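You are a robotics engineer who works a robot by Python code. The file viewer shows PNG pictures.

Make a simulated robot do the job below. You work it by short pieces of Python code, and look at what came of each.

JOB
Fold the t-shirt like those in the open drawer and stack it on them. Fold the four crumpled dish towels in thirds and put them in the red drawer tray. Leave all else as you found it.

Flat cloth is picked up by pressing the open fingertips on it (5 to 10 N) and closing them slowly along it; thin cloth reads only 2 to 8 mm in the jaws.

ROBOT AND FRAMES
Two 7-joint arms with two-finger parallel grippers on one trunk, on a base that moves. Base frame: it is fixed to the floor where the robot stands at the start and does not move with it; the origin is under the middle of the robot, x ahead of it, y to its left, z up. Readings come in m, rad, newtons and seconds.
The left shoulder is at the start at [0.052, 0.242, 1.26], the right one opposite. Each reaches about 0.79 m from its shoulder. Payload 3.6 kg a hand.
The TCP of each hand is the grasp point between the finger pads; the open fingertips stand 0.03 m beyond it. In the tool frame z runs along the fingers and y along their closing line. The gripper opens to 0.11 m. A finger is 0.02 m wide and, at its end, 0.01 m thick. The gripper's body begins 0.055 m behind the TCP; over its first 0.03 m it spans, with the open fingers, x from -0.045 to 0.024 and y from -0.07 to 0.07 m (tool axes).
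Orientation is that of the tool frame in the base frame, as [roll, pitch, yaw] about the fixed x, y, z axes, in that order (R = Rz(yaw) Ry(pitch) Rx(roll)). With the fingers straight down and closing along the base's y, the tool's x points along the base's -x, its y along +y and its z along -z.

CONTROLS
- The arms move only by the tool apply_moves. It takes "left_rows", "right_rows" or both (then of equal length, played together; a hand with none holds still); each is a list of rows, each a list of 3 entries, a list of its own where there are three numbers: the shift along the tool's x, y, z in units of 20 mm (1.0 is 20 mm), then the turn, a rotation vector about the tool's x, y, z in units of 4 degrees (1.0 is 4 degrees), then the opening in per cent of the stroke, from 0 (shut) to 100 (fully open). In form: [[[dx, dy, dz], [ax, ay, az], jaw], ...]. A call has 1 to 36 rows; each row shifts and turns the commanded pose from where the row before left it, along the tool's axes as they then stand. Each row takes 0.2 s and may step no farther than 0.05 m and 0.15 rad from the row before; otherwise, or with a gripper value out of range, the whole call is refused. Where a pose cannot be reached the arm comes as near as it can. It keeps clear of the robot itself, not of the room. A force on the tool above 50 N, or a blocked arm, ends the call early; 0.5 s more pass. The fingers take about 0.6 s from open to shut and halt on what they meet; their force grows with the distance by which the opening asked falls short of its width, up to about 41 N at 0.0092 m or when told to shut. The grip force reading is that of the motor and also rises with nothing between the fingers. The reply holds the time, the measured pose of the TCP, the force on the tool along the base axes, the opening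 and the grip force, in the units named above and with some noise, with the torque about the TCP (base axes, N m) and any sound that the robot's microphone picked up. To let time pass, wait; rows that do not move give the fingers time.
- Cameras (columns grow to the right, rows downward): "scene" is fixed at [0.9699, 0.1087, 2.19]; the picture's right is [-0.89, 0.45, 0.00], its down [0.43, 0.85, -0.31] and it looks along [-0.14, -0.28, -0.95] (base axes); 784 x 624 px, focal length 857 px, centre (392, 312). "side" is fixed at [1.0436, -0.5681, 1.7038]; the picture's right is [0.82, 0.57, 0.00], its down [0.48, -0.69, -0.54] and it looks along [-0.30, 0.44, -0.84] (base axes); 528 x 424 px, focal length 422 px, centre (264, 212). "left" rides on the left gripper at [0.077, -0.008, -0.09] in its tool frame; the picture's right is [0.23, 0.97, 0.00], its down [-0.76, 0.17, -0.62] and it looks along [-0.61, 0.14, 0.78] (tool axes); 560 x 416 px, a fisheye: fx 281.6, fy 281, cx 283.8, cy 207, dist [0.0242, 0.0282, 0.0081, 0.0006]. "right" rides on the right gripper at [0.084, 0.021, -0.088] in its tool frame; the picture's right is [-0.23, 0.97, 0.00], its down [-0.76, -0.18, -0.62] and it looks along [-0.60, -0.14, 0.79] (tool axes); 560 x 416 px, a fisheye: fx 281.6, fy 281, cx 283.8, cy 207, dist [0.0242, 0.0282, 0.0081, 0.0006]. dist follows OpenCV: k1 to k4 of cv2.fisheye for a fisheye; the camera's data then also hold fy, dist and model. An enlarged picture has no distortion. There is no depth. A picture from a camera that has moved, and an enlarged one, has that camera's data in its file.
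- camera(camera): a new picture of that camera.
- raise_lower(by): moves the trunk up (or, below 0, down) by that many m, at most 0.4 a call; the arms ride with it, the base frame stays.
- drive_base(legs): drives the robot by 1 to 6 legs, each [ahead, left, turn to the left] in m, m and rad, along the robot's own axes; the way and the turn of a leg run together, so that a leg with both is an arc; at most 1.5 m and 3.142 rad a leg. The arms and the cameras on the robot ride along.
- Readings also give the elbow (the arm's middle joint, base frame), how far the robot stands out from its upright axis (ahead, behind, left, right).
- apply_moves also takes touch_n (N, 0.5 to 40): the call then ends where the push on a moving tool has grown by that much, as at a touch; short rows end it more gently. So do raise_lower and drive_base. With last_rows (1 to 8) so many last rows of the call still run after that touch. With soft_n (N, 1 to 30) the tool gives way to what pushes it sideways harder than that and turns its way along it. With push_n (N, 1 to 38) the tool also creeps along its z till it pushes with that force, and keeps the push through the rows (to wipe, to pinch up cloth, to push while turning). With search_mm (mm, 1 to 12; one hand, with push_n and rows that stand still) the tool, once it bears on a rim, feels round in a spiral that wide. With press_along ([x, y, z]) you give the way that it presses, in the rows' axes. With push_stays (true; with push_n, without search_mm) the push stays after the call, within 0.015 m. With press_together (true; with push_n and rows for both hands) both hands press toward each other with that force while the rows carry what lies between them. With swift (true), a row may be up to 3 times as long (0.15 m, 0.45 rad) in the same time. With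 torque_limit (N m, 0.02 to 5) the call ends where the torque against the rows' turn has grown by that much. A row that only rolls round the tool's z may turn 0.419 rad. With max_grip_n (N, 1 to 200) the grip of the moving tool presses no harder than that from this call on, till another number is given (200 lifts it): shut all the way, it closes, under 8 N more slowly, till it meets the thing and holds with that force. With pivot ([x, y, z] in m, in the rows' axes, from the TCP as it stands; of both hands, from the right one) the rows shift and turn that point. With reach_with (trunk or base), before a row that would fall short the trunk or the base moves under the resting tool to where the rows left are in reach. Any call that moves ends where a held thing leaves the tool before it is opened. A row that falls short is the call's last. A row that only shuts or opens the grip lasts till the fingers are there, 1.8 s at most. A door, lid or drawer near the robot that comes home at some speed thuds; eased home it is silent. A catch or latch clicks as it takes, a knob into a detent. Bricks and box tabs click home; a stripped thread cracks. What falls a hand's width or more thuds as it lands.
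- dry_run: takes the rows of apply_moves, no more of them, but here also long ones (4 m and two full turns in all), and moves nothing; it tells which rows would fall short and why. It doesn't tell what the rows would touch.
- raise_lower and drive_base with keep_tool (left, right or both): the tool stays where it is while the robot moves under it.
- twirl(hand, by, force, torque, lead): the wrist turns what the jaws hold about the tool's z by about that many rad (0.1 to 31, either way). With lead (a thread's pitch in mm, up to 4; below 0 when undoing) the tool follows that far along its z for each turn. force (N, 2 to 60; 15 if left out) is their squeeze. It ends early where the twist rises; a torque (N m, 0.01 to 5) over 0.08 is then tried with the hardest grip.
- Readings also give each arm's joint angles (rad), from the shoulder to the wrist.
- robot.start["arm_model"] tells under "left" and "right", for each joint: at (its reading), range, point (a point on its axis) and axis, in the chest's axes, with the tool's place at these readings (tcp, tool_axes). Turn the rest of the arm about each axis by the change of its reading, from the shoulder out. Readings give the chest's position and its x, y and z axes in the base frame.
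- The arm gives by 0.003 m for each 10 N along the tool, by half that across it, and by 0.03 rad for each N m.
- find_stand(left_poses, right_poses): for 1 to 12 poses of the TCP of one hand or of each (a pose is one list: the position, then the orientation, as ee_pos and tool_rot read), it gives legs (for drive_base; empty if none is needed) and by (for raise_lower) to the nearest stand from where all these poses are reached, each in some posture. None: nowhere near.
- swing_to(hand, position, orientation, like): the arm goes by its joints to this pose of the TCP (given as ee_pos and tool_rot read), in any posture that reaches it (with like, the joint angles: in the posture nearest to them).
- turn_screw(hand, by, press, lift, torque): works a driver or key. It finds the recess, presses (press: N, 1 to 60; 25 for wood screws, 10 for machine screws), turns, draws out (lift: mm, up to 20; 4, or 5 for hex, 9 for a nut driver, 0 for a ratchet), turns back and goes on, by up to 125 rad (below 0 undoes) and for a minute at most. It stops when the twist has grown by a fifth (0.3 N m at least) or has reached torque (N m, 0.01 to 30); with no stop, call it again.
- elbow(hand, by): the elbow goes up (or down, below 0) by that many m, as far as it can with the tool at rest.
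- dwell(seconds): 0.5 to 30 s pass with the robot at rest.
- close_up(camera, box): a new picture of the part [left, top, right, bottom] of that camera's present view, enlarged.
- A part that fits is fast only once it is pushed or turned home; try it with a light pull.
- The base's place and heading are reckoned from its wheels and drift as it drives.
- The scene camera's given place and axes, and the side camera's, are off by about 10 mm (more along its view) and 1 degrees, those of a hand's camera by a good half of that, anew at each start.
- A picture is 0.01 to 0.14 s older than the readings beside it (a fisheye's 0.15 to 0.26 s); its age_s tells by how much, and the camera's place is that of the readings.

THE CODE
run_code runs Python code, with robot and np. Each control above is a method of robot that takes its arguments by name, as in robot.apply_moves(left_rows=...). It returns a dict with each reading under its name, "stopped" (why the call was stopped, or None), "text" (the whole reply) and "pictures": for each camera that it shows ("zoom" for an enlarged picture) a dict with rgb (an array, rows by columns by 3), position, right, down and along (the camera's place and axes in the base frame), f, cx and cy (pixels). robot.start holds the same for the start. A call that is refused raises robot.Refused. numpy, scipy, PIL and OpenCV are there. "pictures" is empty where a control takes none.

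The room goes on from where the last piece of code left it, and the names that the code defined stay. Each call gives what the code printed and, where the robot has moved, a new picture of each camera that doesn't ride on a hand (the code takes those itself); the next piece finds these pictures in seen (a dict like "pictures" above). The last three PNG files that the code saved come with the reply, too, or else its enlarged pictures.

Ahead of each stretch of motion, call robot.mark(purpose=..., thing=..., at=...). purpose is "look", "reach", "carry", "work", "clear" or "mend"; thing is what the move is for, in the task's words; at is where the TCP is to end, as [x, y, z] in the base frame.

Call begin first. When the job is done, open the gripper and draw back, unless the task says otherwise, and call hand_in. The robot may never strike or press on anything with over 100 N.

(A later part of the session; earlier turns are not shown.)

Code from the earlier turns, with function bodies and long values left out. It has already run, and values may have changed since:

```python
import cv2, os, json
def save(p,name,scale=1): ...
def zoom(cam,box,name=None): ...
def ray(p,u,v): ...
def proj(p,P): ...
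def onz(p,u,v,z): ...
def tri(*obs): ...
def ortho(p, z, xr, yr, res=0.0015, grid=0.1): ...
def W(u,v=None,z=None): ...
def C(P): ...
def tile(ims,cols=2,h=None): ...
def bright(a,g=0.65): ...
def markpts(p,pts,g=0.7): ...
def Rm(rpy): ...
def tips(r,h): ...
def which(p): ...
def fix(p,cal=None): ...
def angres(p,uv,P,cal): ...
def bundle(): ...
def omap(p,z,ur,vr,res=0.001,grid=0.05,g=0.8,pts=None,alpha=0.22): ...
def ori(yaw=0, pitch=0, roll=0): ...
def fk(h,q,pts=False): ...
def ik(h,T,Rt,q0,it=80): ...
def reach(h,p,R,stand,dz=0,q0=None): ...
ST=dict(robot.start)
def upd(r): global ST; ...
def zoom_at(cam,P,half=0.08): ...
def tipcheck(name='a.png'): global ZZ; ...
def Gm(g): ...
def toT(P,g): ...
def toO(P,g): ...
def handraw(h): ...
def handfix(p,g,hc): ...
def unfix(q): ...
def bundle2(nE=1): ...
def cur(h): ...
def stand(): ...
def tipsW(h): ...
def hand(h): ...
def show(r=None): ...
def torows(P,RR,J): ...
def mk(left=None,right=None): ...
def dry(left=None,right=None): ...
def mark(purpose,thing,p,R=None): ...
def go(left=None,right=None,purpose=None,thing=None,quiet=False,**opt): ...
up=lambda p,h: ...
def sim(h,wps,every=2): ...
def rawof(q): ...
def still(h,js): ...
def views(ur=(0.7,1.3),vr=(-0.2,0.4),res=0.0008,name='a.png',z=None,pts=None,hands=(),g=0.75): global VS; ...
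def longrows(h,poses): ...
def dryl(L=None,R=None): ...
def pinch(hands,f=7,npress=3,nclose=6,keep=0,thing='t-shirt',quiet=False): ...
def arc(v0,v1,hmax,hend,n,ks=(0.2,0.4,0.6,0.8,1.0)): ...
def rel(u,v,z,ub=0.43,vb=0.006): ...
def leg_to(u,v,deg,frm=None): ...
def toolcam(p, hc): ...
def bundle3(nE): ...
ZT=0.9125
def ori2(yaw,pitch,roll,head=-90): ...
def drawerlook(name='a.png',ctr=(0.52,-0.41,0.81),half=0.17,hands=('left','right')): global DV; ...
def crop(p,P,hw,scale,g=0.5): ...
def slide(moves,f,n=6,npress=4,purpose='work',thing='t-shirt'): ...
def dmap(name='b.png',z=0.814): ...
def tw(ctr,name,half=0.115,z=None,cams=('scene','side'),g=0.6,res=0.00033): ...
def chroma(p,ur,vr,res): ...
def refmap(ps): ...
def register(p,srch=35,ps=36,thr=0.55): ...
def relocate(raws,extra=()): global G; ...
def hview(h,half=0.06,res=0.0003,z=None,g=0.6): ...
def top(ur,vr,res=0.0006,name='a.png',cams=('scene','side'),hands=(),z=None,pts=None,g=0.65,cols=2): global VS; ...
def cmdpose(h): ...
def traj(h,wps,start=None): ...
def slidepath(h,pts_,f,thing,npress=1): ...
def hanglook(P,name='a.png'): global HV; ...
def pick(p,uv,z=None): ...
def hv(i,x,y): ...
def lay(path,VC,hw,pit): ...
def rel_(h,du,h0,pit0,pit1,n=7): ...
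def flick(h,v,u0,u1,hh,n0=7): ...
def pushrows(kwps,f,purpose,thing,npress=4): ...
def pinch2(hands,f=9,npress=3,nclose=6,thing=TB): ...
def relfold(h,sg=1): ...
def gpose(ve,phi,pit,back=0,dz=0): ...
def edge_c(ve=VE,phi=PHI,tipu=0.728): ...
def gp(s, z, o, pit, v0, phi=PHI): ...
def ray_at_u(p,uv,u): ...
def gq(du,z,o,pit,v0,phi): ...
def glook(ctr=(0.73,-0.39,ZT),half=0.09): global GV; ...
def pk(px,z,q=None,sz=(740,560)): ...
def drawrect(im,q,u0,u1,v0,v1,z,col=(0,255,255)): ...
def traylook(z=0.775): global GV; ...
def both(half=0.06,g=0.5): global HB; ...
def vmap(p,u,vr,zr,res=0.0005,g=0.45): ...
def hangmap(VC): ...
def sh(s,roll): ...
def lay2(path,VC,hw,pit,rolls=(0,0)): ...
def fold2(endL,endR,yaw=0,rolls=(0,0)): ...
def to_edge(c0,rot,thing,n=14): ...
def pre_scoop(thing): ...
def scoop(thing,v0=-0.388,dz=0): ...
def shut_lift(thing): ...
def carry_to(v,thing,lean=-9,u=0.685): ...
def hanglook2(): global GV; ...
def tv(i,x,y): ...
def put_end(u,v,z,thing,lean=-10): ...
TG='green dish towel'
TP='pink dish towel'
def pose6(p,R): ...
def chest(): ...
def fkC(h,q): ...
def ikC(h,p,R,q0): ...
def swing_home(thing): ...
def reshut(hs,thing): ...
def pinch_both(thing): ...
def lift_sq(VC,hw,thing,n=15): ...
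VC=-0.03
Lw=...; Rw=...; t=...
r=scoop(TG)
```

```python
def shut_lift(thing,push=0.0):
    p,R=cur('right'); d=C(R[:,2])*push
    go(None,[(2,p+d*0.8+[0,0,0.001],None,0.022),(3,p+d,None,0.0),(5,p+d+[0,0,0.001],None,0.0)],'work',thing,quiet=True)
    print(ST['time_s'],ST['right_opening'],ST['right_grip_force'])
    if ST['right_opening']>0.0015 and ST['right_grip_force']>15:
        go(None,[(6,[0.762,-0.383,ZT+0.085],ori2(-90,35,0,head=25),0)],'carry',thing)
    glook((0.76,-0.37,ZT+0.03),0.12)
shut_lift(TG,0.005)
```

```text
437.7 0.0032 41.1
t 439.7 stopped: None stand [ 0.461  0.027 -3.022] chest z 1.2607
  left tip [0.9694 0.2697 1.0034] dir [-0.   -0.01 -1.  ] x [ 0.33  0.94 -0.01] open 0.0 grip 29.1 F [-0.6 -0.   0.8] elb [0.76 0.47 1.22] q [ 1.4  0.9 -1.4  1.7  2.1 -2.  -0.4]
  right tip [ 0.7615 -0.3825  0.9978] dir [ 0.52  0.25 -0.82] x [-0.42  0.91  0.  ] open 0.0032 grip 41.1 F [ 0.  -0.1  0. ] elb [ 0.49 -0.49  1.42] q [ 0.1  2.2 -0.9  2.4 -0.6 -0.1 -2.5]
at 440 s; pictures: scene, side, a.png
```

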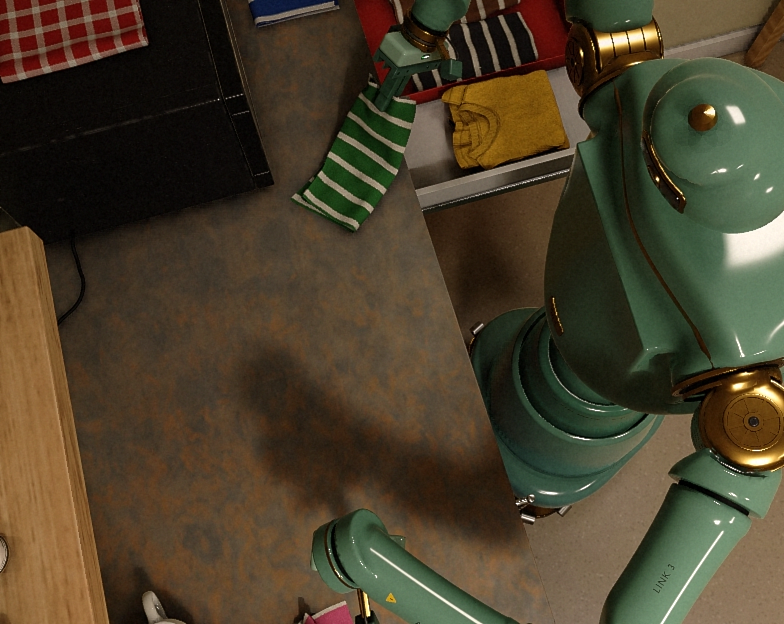

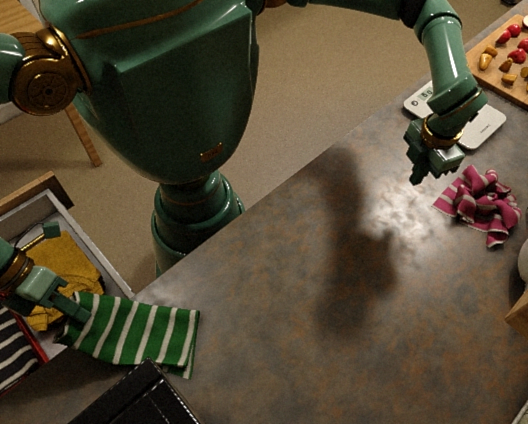

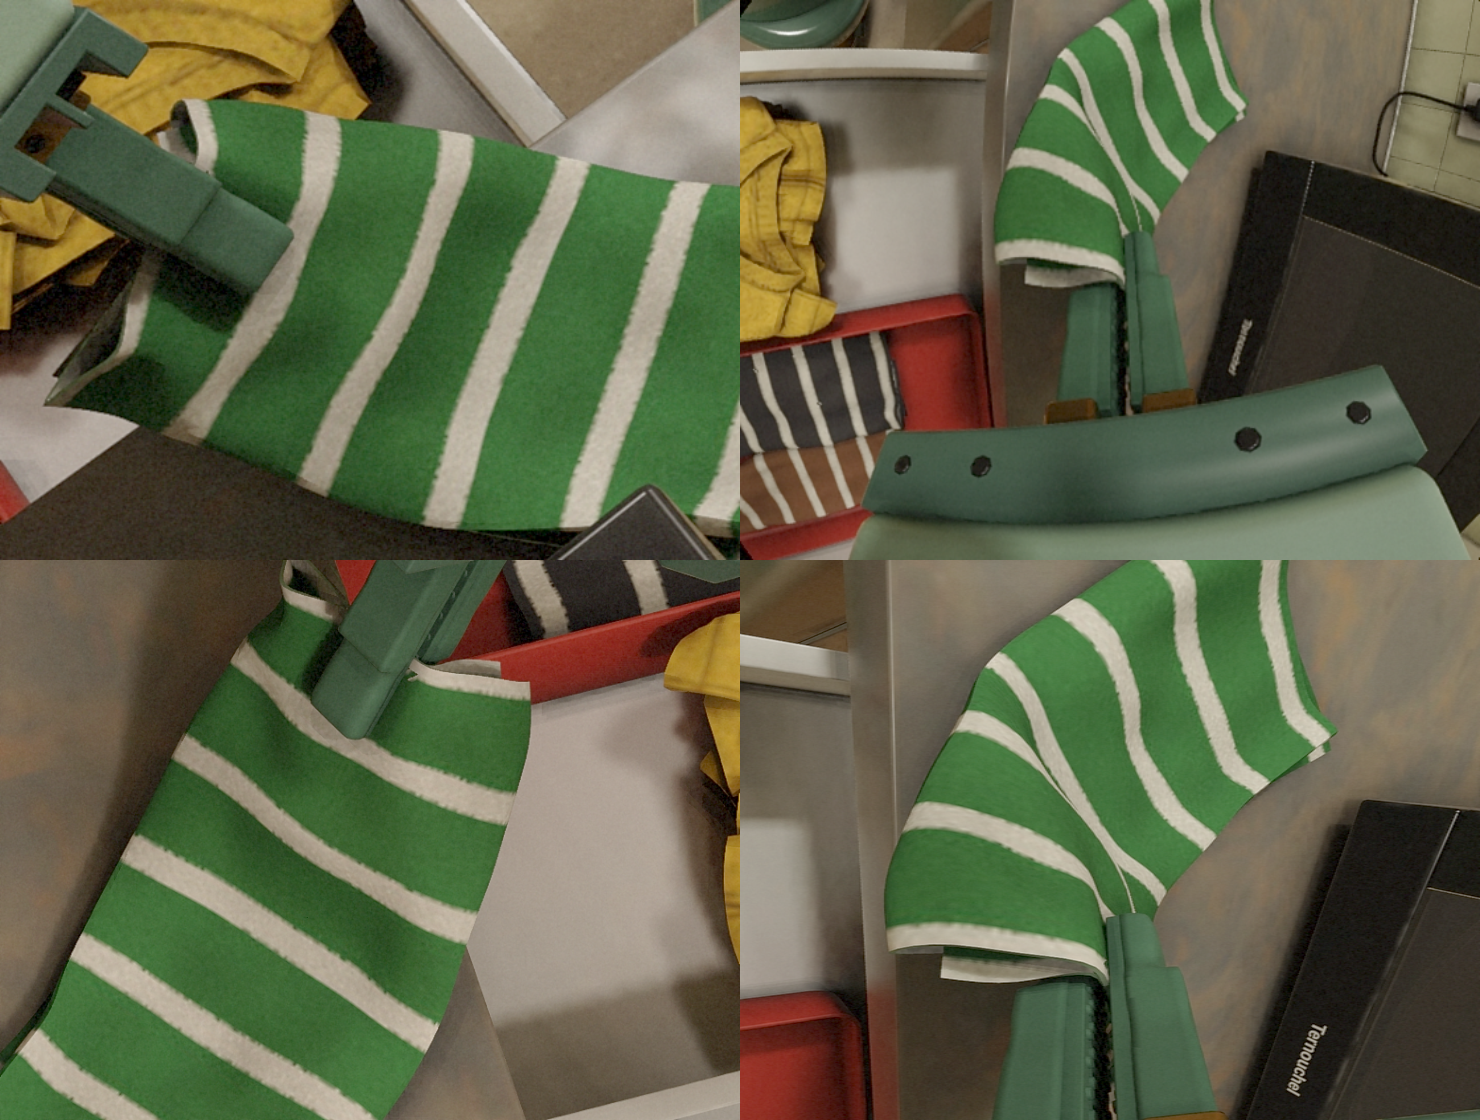

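```python
r=carry_to(-0.708,TG,lean=-12,u=0.672); hanglook2()
```

```text
t 444.5 stopped: None stand [ 0.461  0.027 -3.022] chest z 1.2602
  left tip [0.9695 0.2704 1.0033] dir [-0.   -0.01 -1.  ] x [ 0.33  0.94 -0.01] open 0.0 grip 29.6 F [-0.6  0.1  1.1] elb [0.76 0.47 1.22] q [ 1.4  0.9 -1.4  1.7  2.1 -2.  -0.4]
  right tip [ 0.6713 -0.708   1.0709] dir [-0.   -0.21 -0.98] x [-0.    0.98 -0.21] open 0.0032 grip 41.0 F [-0.1  0.4 -0.1] elb [ 0.46 -0.5   1.4 ] q [ 0.4  2.1 -0.9  1.5 -1.5  1.2 -2.4]
at 445 s; pictures: scene, side, a.png
```

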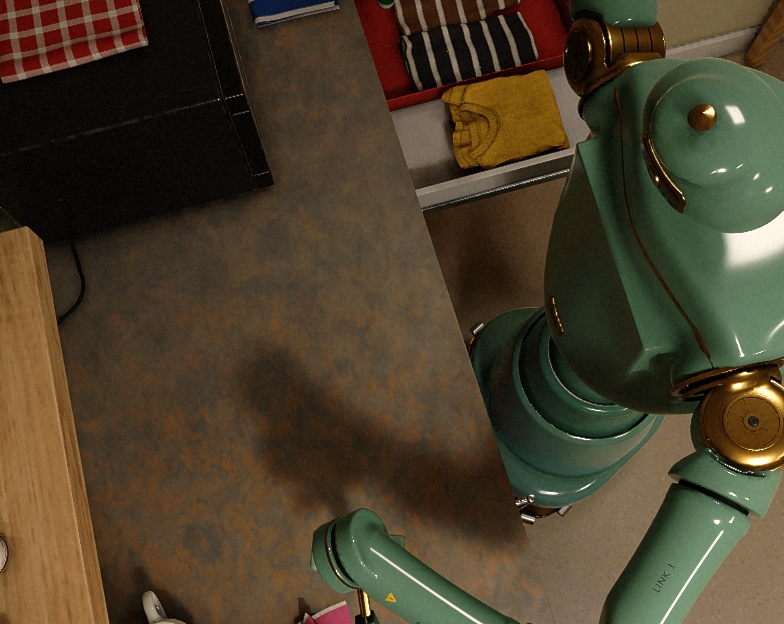

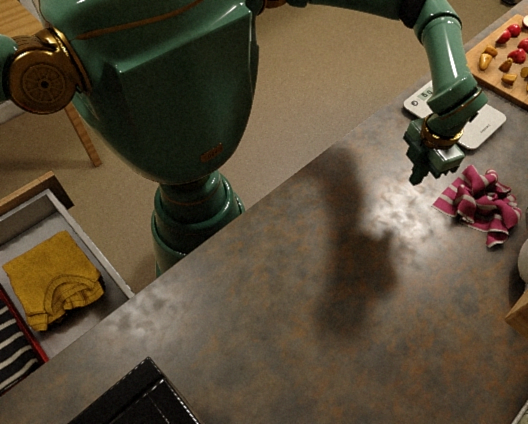

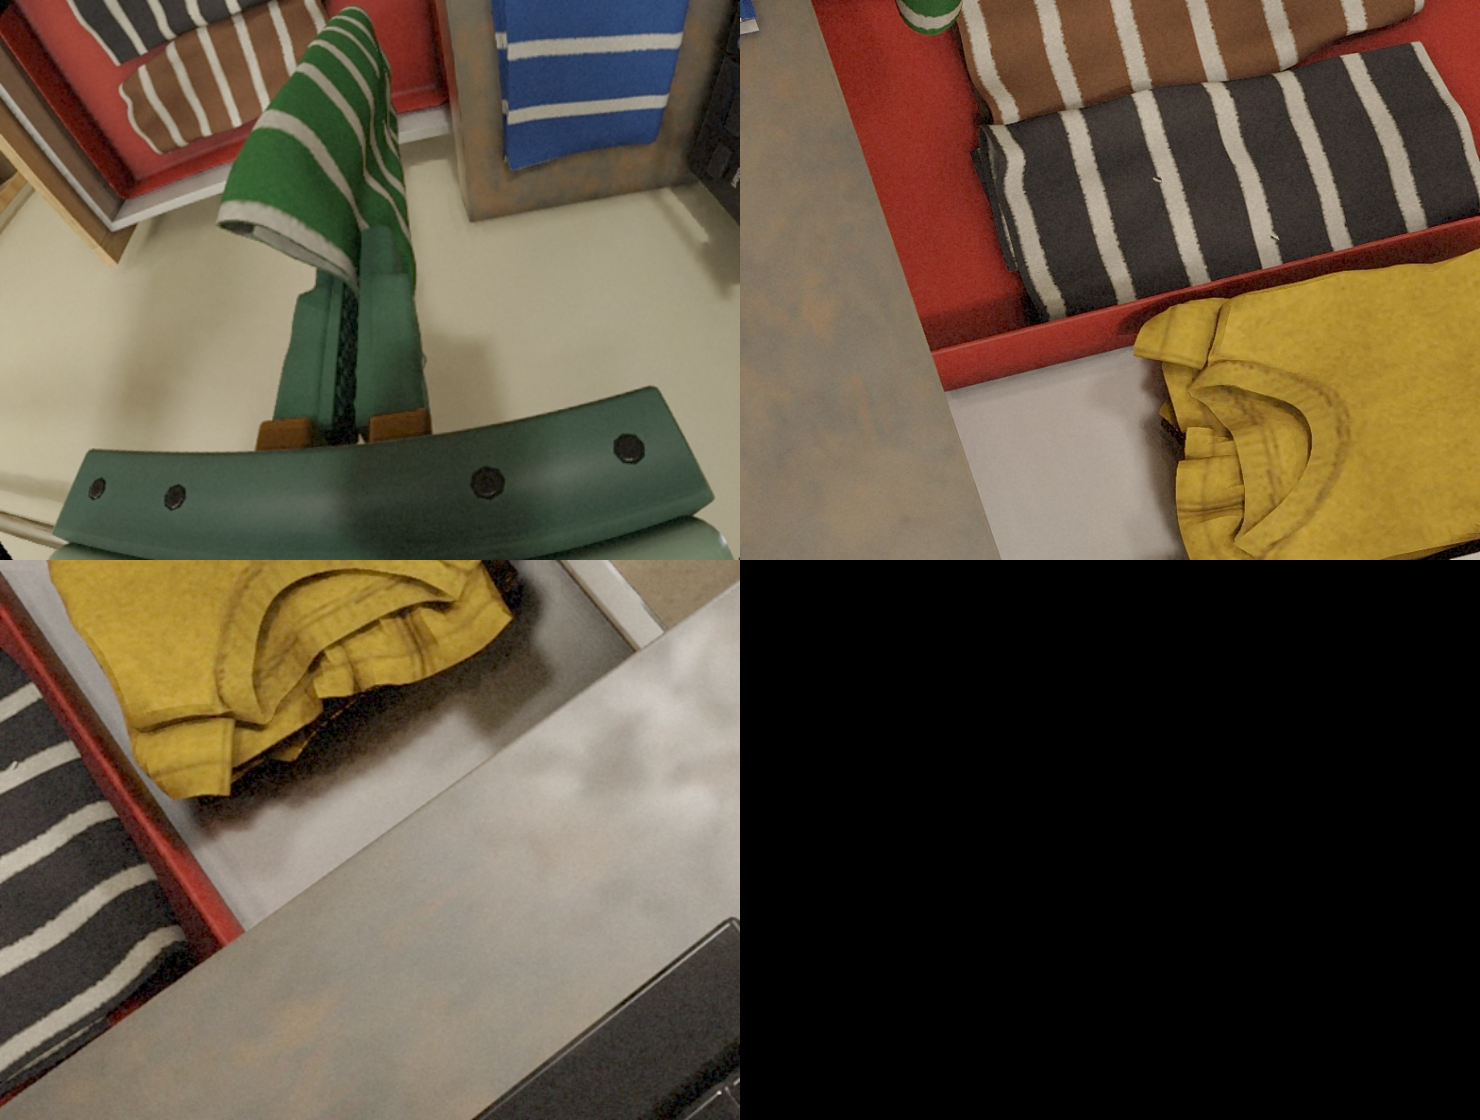

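```python
X,e=tri(tv(1,928,35),tv(0,353,7)); print('low L',C(X),e)
for px in((378,35),(388,60),(392,110)): print(px,C(onz(*tv(0,*px),0.85)))
q=zoom('right',[200,0,360,119]); save(cv2.resize(bright(q,0.5),(740,550)),'a.png')
```

```text
low L [ 0.6819 -0.6658  0.8526] [0.0008, 0.0008]
(378, 35) [ 0.6962 -0.6933  0.85  ]
(388, 60) [ 0.6996 -0.716   0.85  ]
(392, 110) [ 0.6935 -0.7624  0.85  ]
at 445 s; pictures: a.png
```

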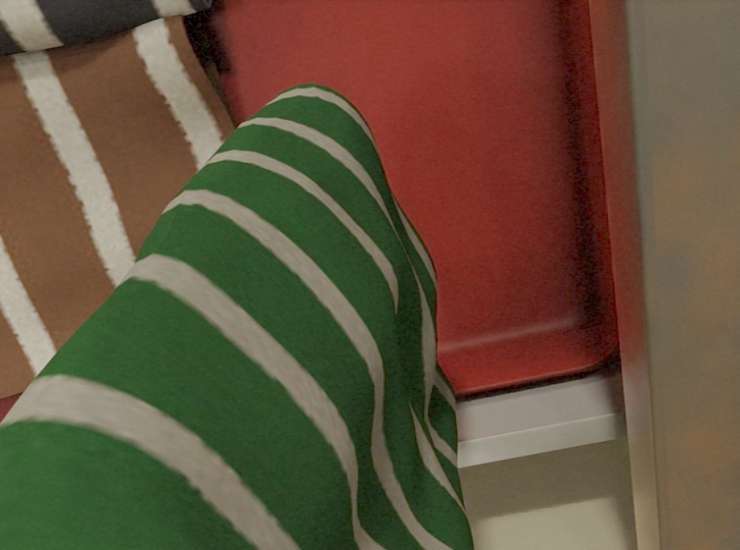

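```python
Rw=[(3,[0.662,-0.699,1.012],ori(-90,0,-12),0),(6,[0.624,-0.698,0.968],None,0),(9,[0.567,-0.699,0.918],None,0),(13,[0.507,-0.701,0.858],ori(-90,2,-11),0),(17,[0.466,-0.703,0.813],ori(-90,4,-10),0)]
Rx=[(20,[0.455,-0.704,0.80],ori(-90,4,-10),0),(23,[0.445,-0.704,0.802],ori(-90,3,-10),0.032),(26,[0.415,-0.704,0.813],ori(-90,0,-10),0.036),(30,[0.425,-0.696,0.88],ori(-90,0,-9),0.036)]
t=robot.dry_run(**mk(None,Rw+Rx))['text'][:400]; print(t)
if 'every row' in t:
    go(None,Rw,'carry',TG); traylook(0.785)
```

```text
every row is in reach
t 449.3 stopped: None stand [ 0.461  0.027 -3.022] chest z 1.2602
  left tip [0.9694 0.2699 1.0034] dir [-0.   -0.01 -1.  ] x [ 0.33  0.94 -0.01] open 0.0 grip 29.1 F [-0.6  0.2  0.8] elb [0.76 0.47 1.22] q [ 1.4  0.9 -1.4  1.7  2.1 -2.  -0.4]
  right tip [ 0.4668 -0.7025  0.8118] dir [ 0.07 -0.17 -0.98] x [ 0.01  0.99 -0.17] open 0.0032 grip 40.7 F [ 0.2  0.2 -0.1] elb [ 0.41 -0.52  1.28] q [ 1.1  1.9 -2.3  1.4 -0.8  0.3 -2.8]
at 449 s; pictures: scene, side, b.png, a.png
```

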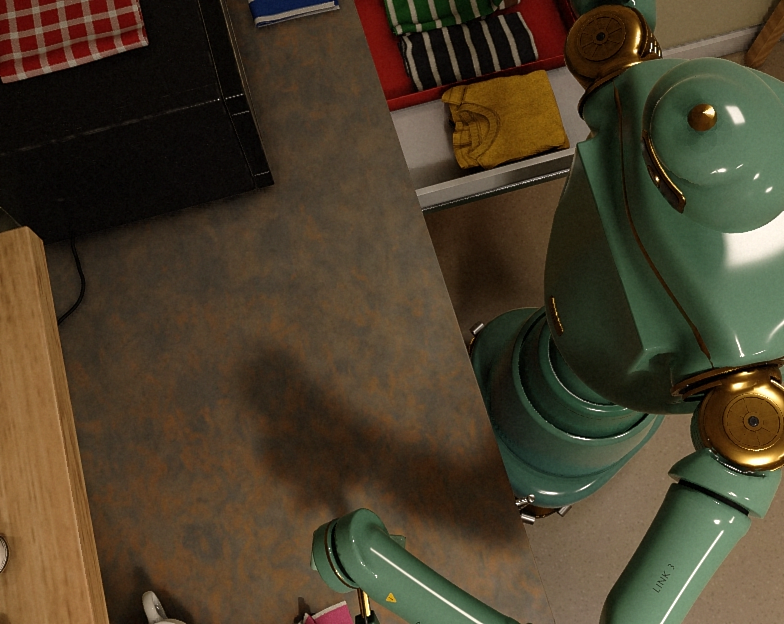

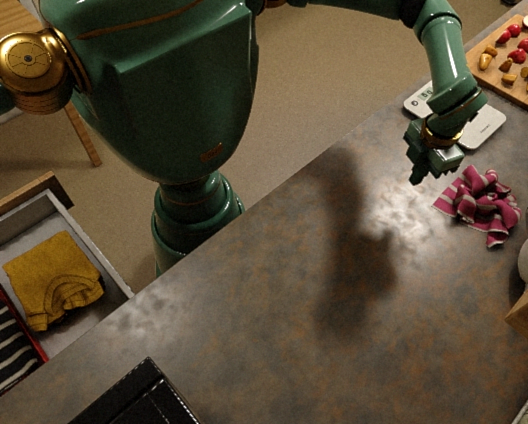

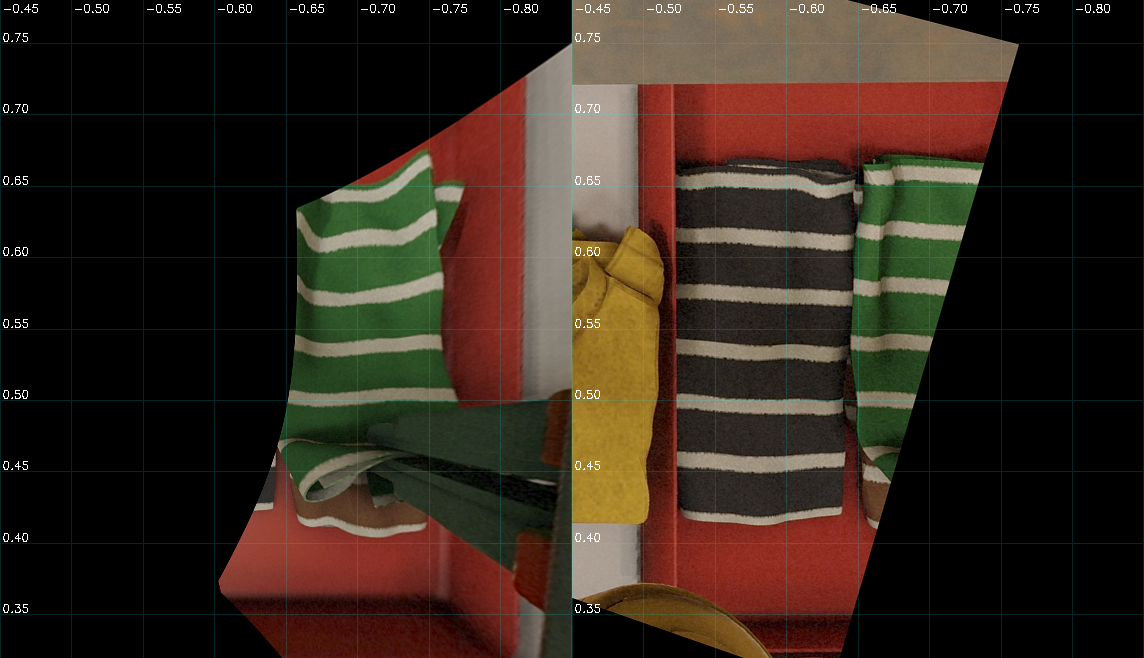

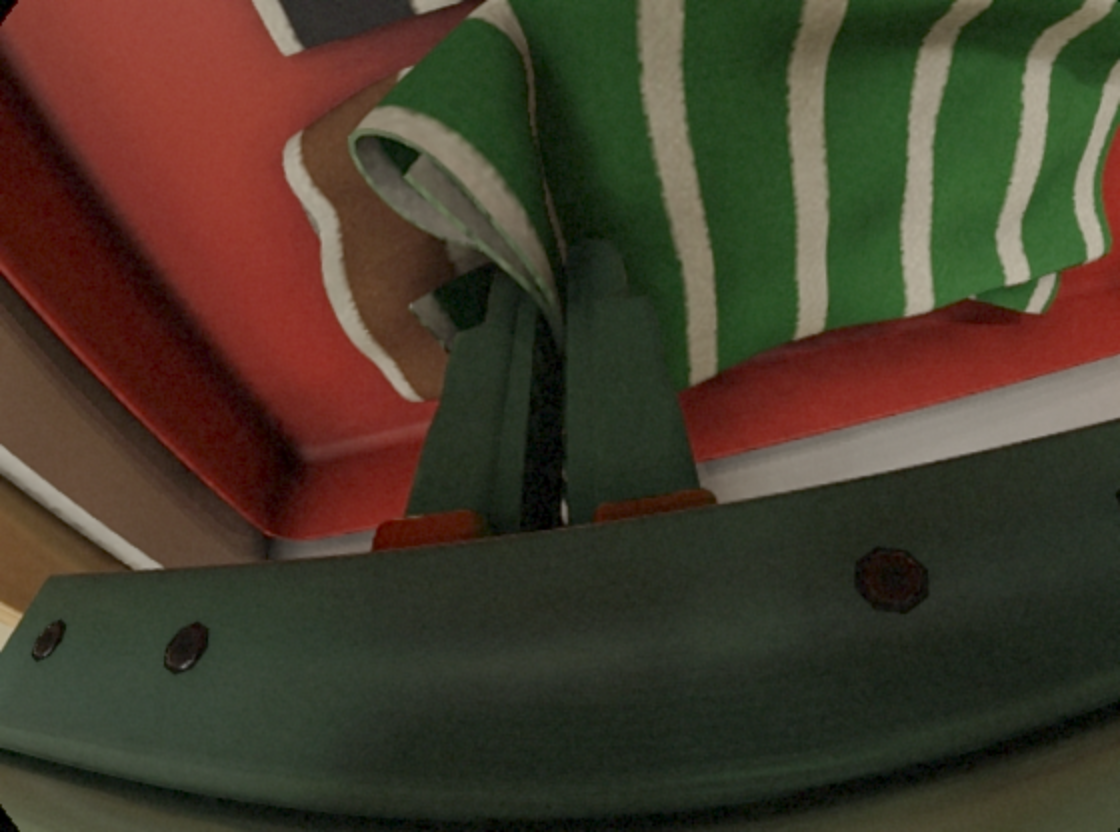

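```python
put_end(0.456,-0.704,0.80,TG); traylook(0.788)
```

```text
t 454.3 stopped: None stand [ 0.461  0.027 -3.022] chest z 1.2606
  left tip [0.9695 0.27   1.0033] dir [-0.   -0.01 -1.  ] x [ 0.33  0.94 -0.01] open 0.0 grip 29.3 F [-0.6  0.1  1.1] elb [0.76 0.47 1.22] q [ 1.4  0.9 -1.4  1.7  2.1 -2.  -0.4]
  right tip [ 0.5197 -0.673   0.979 ] dir [-0.   -0.11 -0.99] x [-0.01  0.99 -0.11] open 0.0296 grip 0.0 F [-0.2 -0.  -0.1] elb [ 0.41 -0.48  1.41] q [ 0.5  2.2 -1.5  1.7 -1.1  0.7 -2.6]
at 454 s; pictures: scene, side, b.png, a.png
```

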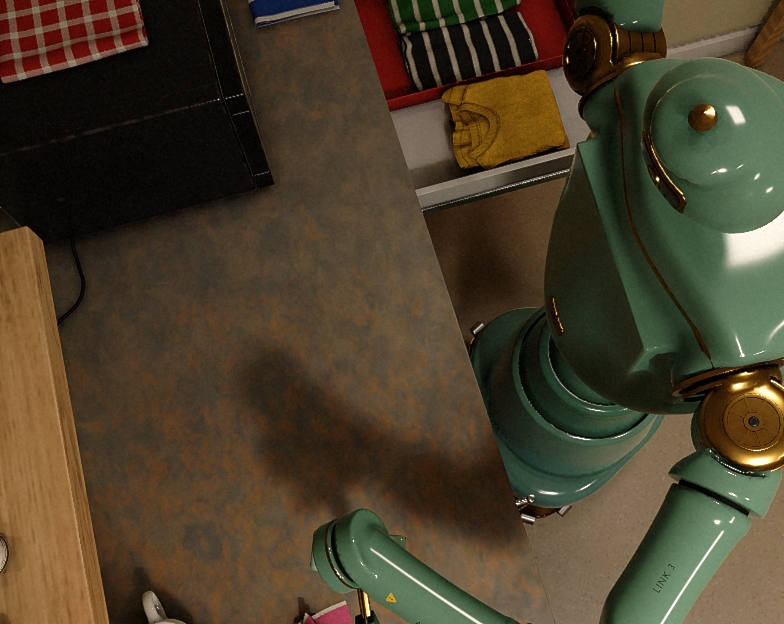

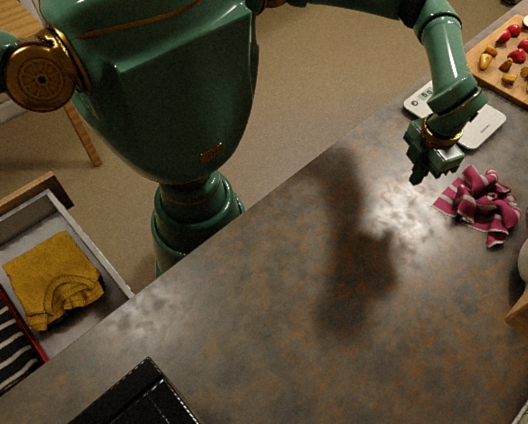

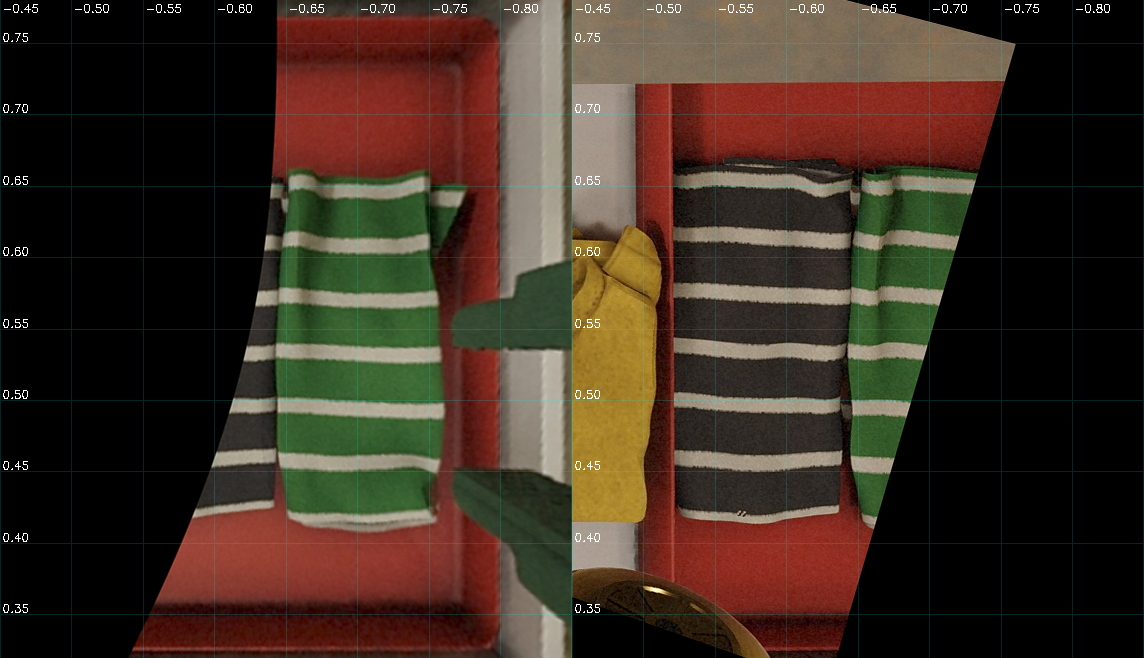

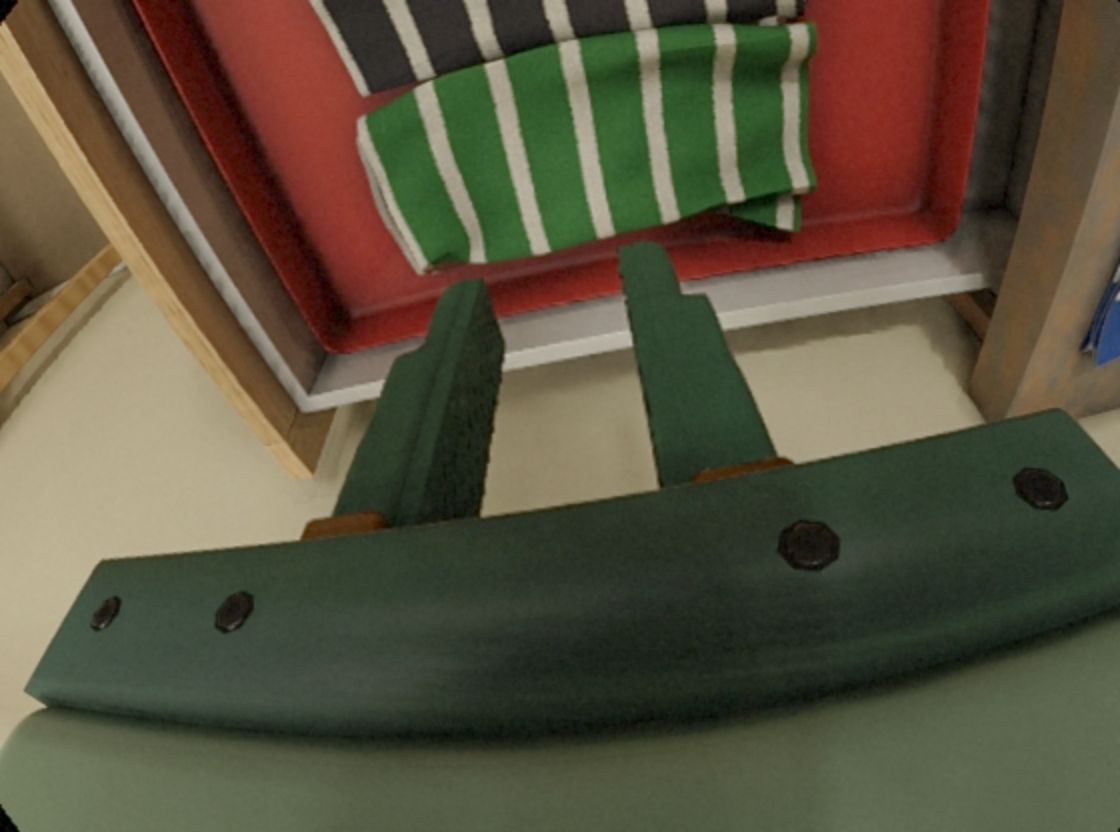

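```python
GV=[zoom('right',[310,0,450,130]),zoom('scene',[365,0,445,64]),zoom('right',[160,30,300,150])]
save(tile([cv2.resize(bright(q,0.55),(740,560)) for q in GV]),'a.png')
```

```text
at 454 s; pictures: a.png
```

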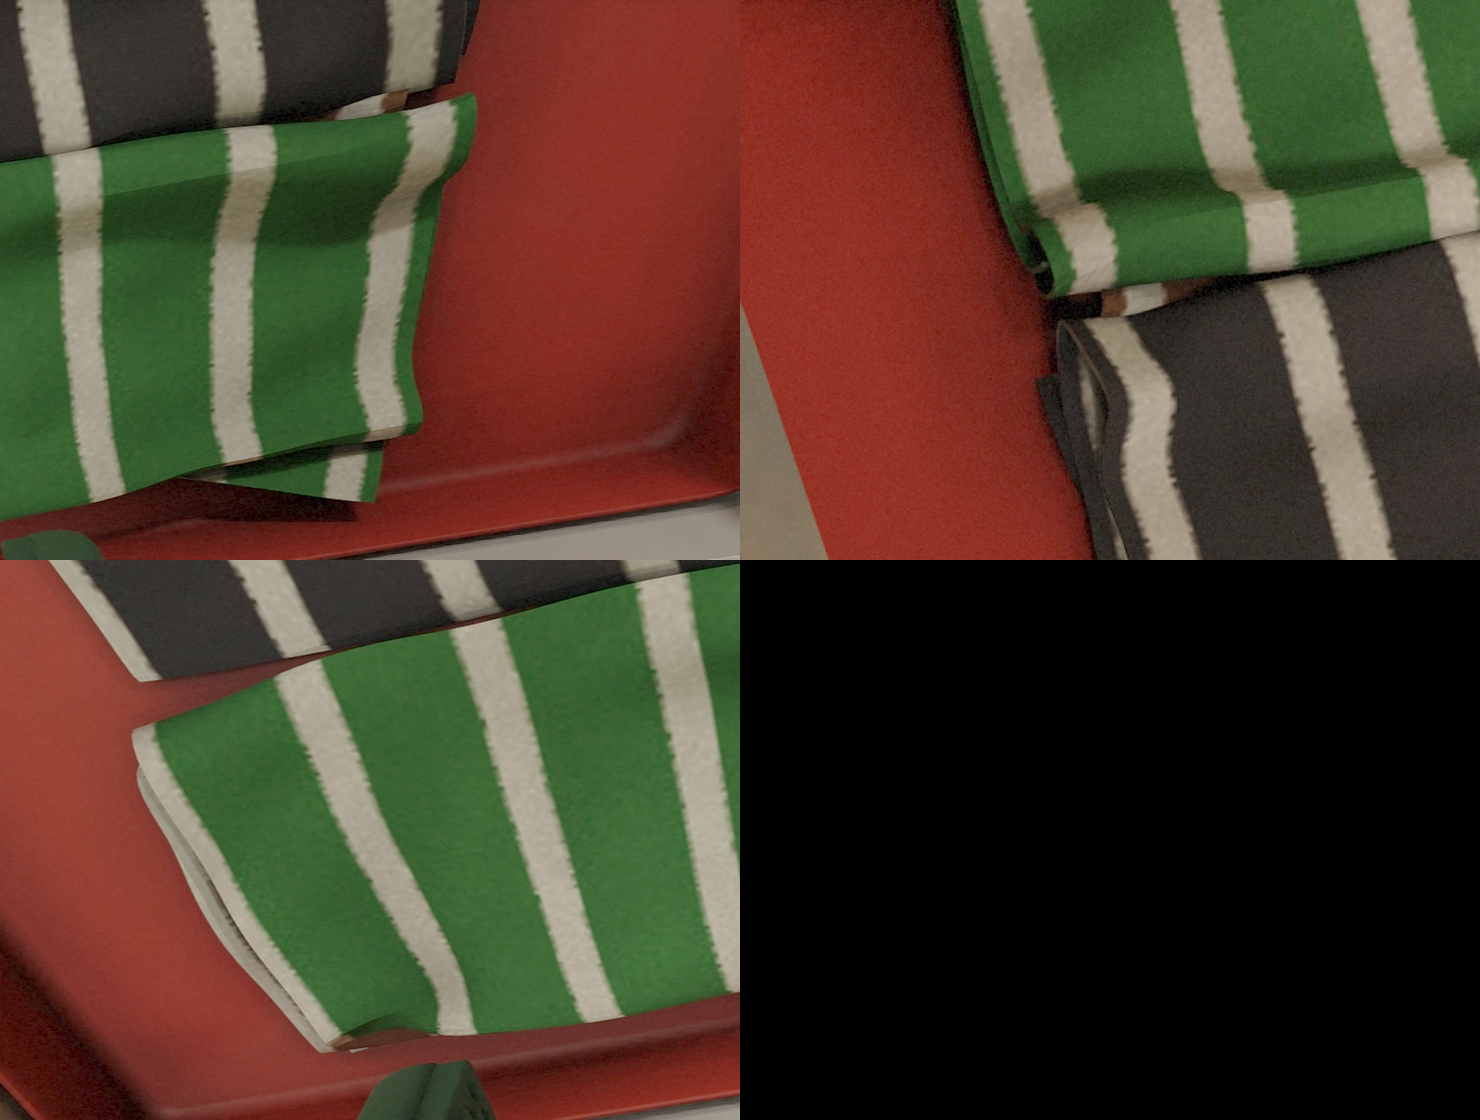

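```python
Lw=[(8,[1.005,0.305,ZT+0.055],ori(-112),0),(14,[1.024,0.326,ZT+0.014],ori(-112),0),(16,[1.026,0.328,ZT+0.003],ori(-112),0)]
Rw=[(6,[0.65,-0.53,1.03],ori(-88,0,-2),0.035),(13,[0.82,-0.29,1.03],ori(-84),0.04),(16,[0.86,-0.23,1.02],ori(-82),0.04)]
t=robot.dry_run(**mk(Lw,Rw))['text'][:400]; print(t)
if 'every row' in t:
    go(Lw,Rw,'reach',TP); mark('reach',TP,Lw[-1][1],Lw[-1][2])
    im,p=hview('left',0.06,0.0002,g=0.6); save(im,'a.png')
```

```text
every row is in reach
t 458.1 stopped: None stand [ 0.461  0.027 -3.022] chest z 1.2603
  left tip [1.0266 0.3279 0.9157] dir [ 0.    0.01 -1.  ] x [0.38 0.93 0.01] open 0.0 grip 29.4 F [-0.5  0.1  1.2] elb [0.76 0.45 1.17] q [ 1.3  0.8 -1.3  1.3  1.9 -1.8 -0.9]
  right tip [ 0.8608 -0.2304  1.0224] dir [-0. -0. -1.] x [-0.14  0.99  0.  ] open 0.0396 grip 0.0 F [-0.3 -0.3  0. ] elb [ 0.7  -0.41  1.4 ] q [-0.8  2.5  0.6  2.  -1.6  1.1 -1. ]
at 458 s; pictures: scene, side, a.png
```

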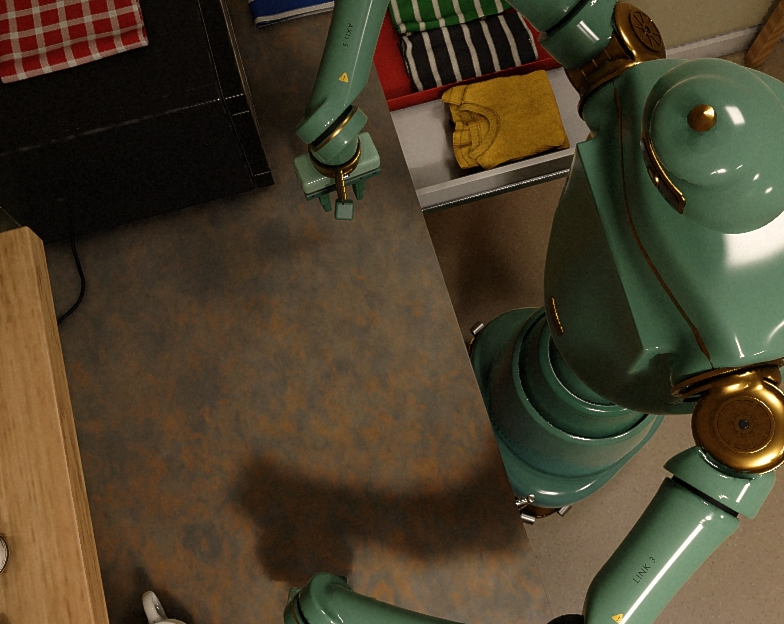

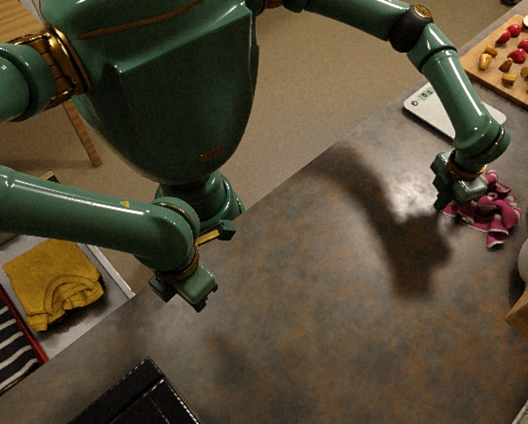

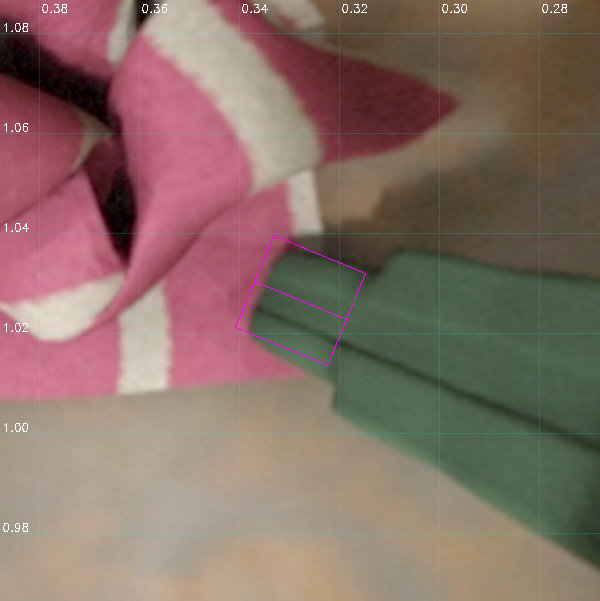

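```python
p,R=cur('left'); z=p[2]
go([(1,[1.026,0.331,ZT+0.001],None,0)],None,'reach',TP,quiet=True)
wps=[(1,[1.021,0.324,z],ori(-111),None),(8,[0.90,0.165,z],ori(-103),None),(15,[0.772,-0.002,z],ori(-97),None),(16,[0.766,-0.01,z],ori(-97),None)]
p,R=cur('left'); wps=[(t,[w[0],w[1],p[2]],R_,j) for t,w,R_,j in wps]
t=robot.dry_run(**mk(wps,None))['text'][:300]; print(t)
if 'every row' in t:
    r=pushrows({'left':wps},5,'work',TP,npress=3)
    top((0.66,1.2),(-0.08,0.44),0.0008,g=0.6)
```

```text
every row is in reach
t 462.7 stopped: None stand [ 0.461  0.027 -3.022] chest z 1.2603
  left tip [ 0.7665 -0.0103  0.9113] dir [ 0. -0. -1.] x [0.12 0.99 0.  ] open 0.0 grip 28.9 F [0.5 0.8 4.6] elb [0.82 0.27 1.15] q [ 1.3  0.2 -1.7  2.   1.8 -1.9  0.7]
  right tip [ 0.8611 -0.2309  1.0219] dir [-0. -0. -1.] x [-0.14  0.99  0.  ] open 0.0396 grip 0.2 F [-0.2 -0.2  0.1] elb [ 0.7  -0.41  1.4 ] q [-0.8  2.5  0.6  2.  -1.6  1.1 -1. ]
at 463 s; pictures: scene, side, a.png
```

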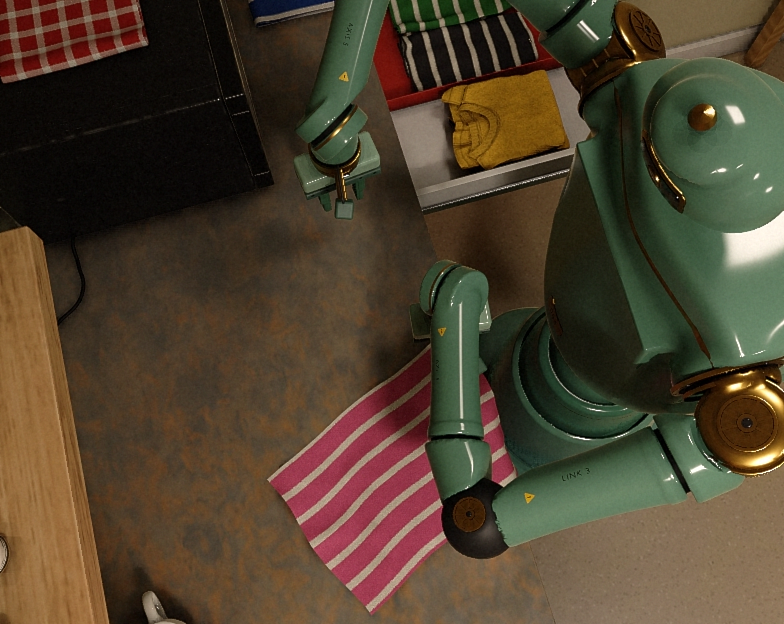

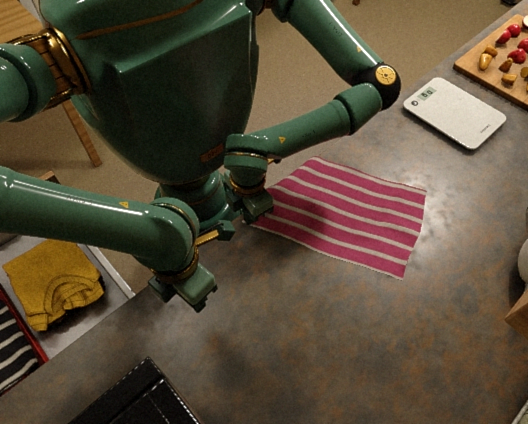

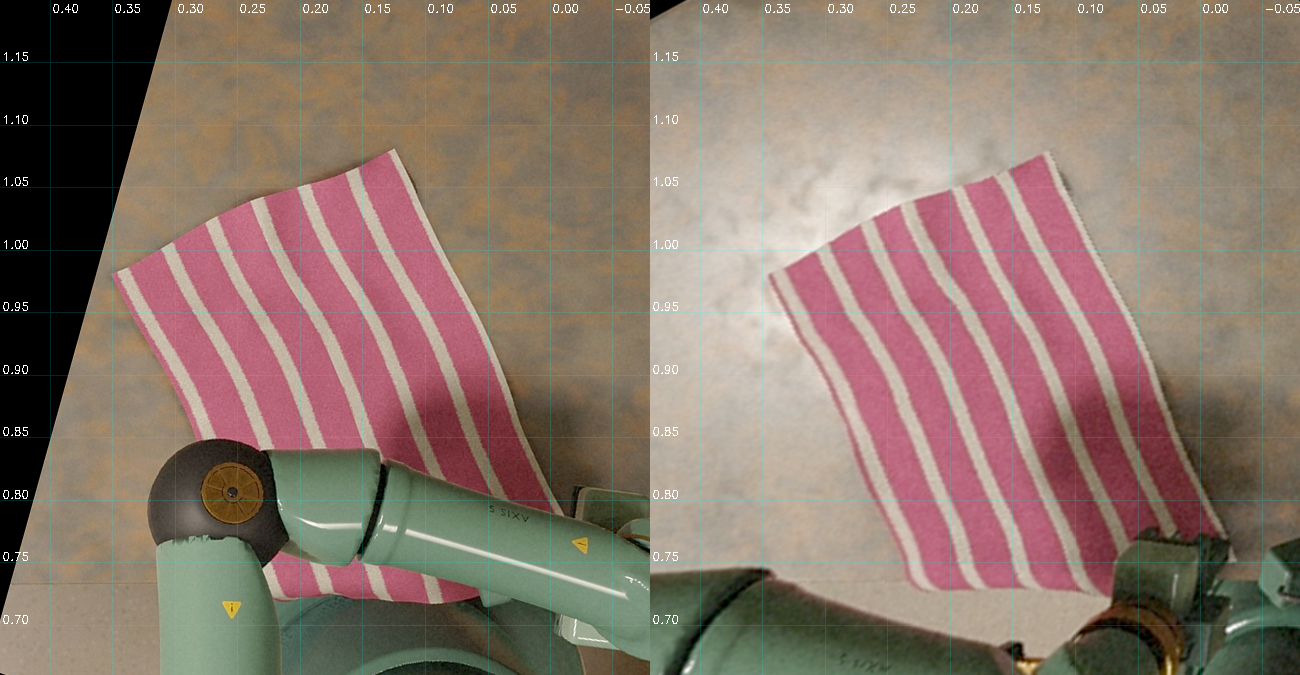

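```python
p,R=cur('left')
Lw=[(2,[p[0]+0.003,p[1]+0.004,ZT+0.03],None,0.0),(8,[0.84,0.17,ZT+0.07],ori(-78),0.035),(13,[0.887,0.275,ZT+0.045],ori(-64),0.04),(16,[0.891,0.283,ZT+0.03],ori(-63),0.04)]
Rw=[(3,[0.875,-0.2,1.02],ori(-81),0.04),(12,[0.962,0.06,ZT+0.06],ori(-66,3,3),0.04),(16,[0.973,0.088,ZT+0.03],ori(-64,0,0),0.04)]
t=robot.dry_run(**mk(Lw,Rw))['text'][:400]; print(t)
q0=np.array(ST['right_joint angles'])
for tgt,R,like in(([0.973,0.088,ZT+0.002],ori(-64),[1.4,0.0,-1.6,1.0,-2.3,1.7,-1.2]),([0.9,-0.14,1.05],ori(-78),[1.7,0.5,-1.6,1.8,-2.2,1.9,-1.2])):
    q1,e=ikC('right',tgt,R,like); print(tgt,np.round(q1,2),round(e,4))
for t_ in np.linspace(0,1,7):
    p_,R_,P=fkC('right',q0+(q1-q0)*t_); print('  ',round(t_,2),'tip',np.round(p_,2),'dir',np.round(C(R_[:,2]),2),'elb',np.round(P[3],2))
```

```text
right hand would fall short: row 6, 7, 8, 9, 10, 11, 12, 13, 14, 15, 16 (row 6: joint 1, 2 at its end (1 is at the shoulder); short by 0.024 m and 0.017 rad; another posture of the arm reaches the last pose; with reach_with the robot looks for a place from which the rows are in reach)
[0.973, 0.088, 0.9145] [ 1.42 -0.25 -1.64  0.76 -2.23  1.68 -1.56] 0.0001
[0.9, -0.14, 1.05] [ 1.7   0.63 -1.58  1.84 -2.15  1.91 -1.23] 0.0
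   0.0 tip [ 0.86 -0.23  1.02] dir [-0.  0. -1.] elb [ 0.7  -0.41  1.4 ]
   0.17 tip [ 0.86 -0.39  1.07] dir [ 0.1  -0.07 -0.99] elb [ 0.59 -0.48  1.4 ]
   0.33 tip [ 0.82 -0.45  1.05] dir [ 0.13  0.05 -0.99] elb [ 0.52 -0.52  1.34]
   0.5 tip [ 0.82 -0.41  1.01] dir [ 0.11  0.26 -0.96] elb [ 0.51 -0.53  1.25]
   0.67 tip [ 0.85 -0.3   0.99] dir [ 0.03  0.4  -0.91] elb [ 0.58 -0.51  1.18]
   0.83 tip [ 0.88 -0.2   1.01] dir [-0.06  0.32 -0.94] elb [ 0.68 -0.46  1.19]
   1.0 tip [ 0.9  -0.14  1.05] dir [ 0.  0. -1.] elb [ 0.76 -0.39  1.27]
at 463 s; pictures: scene, side
```

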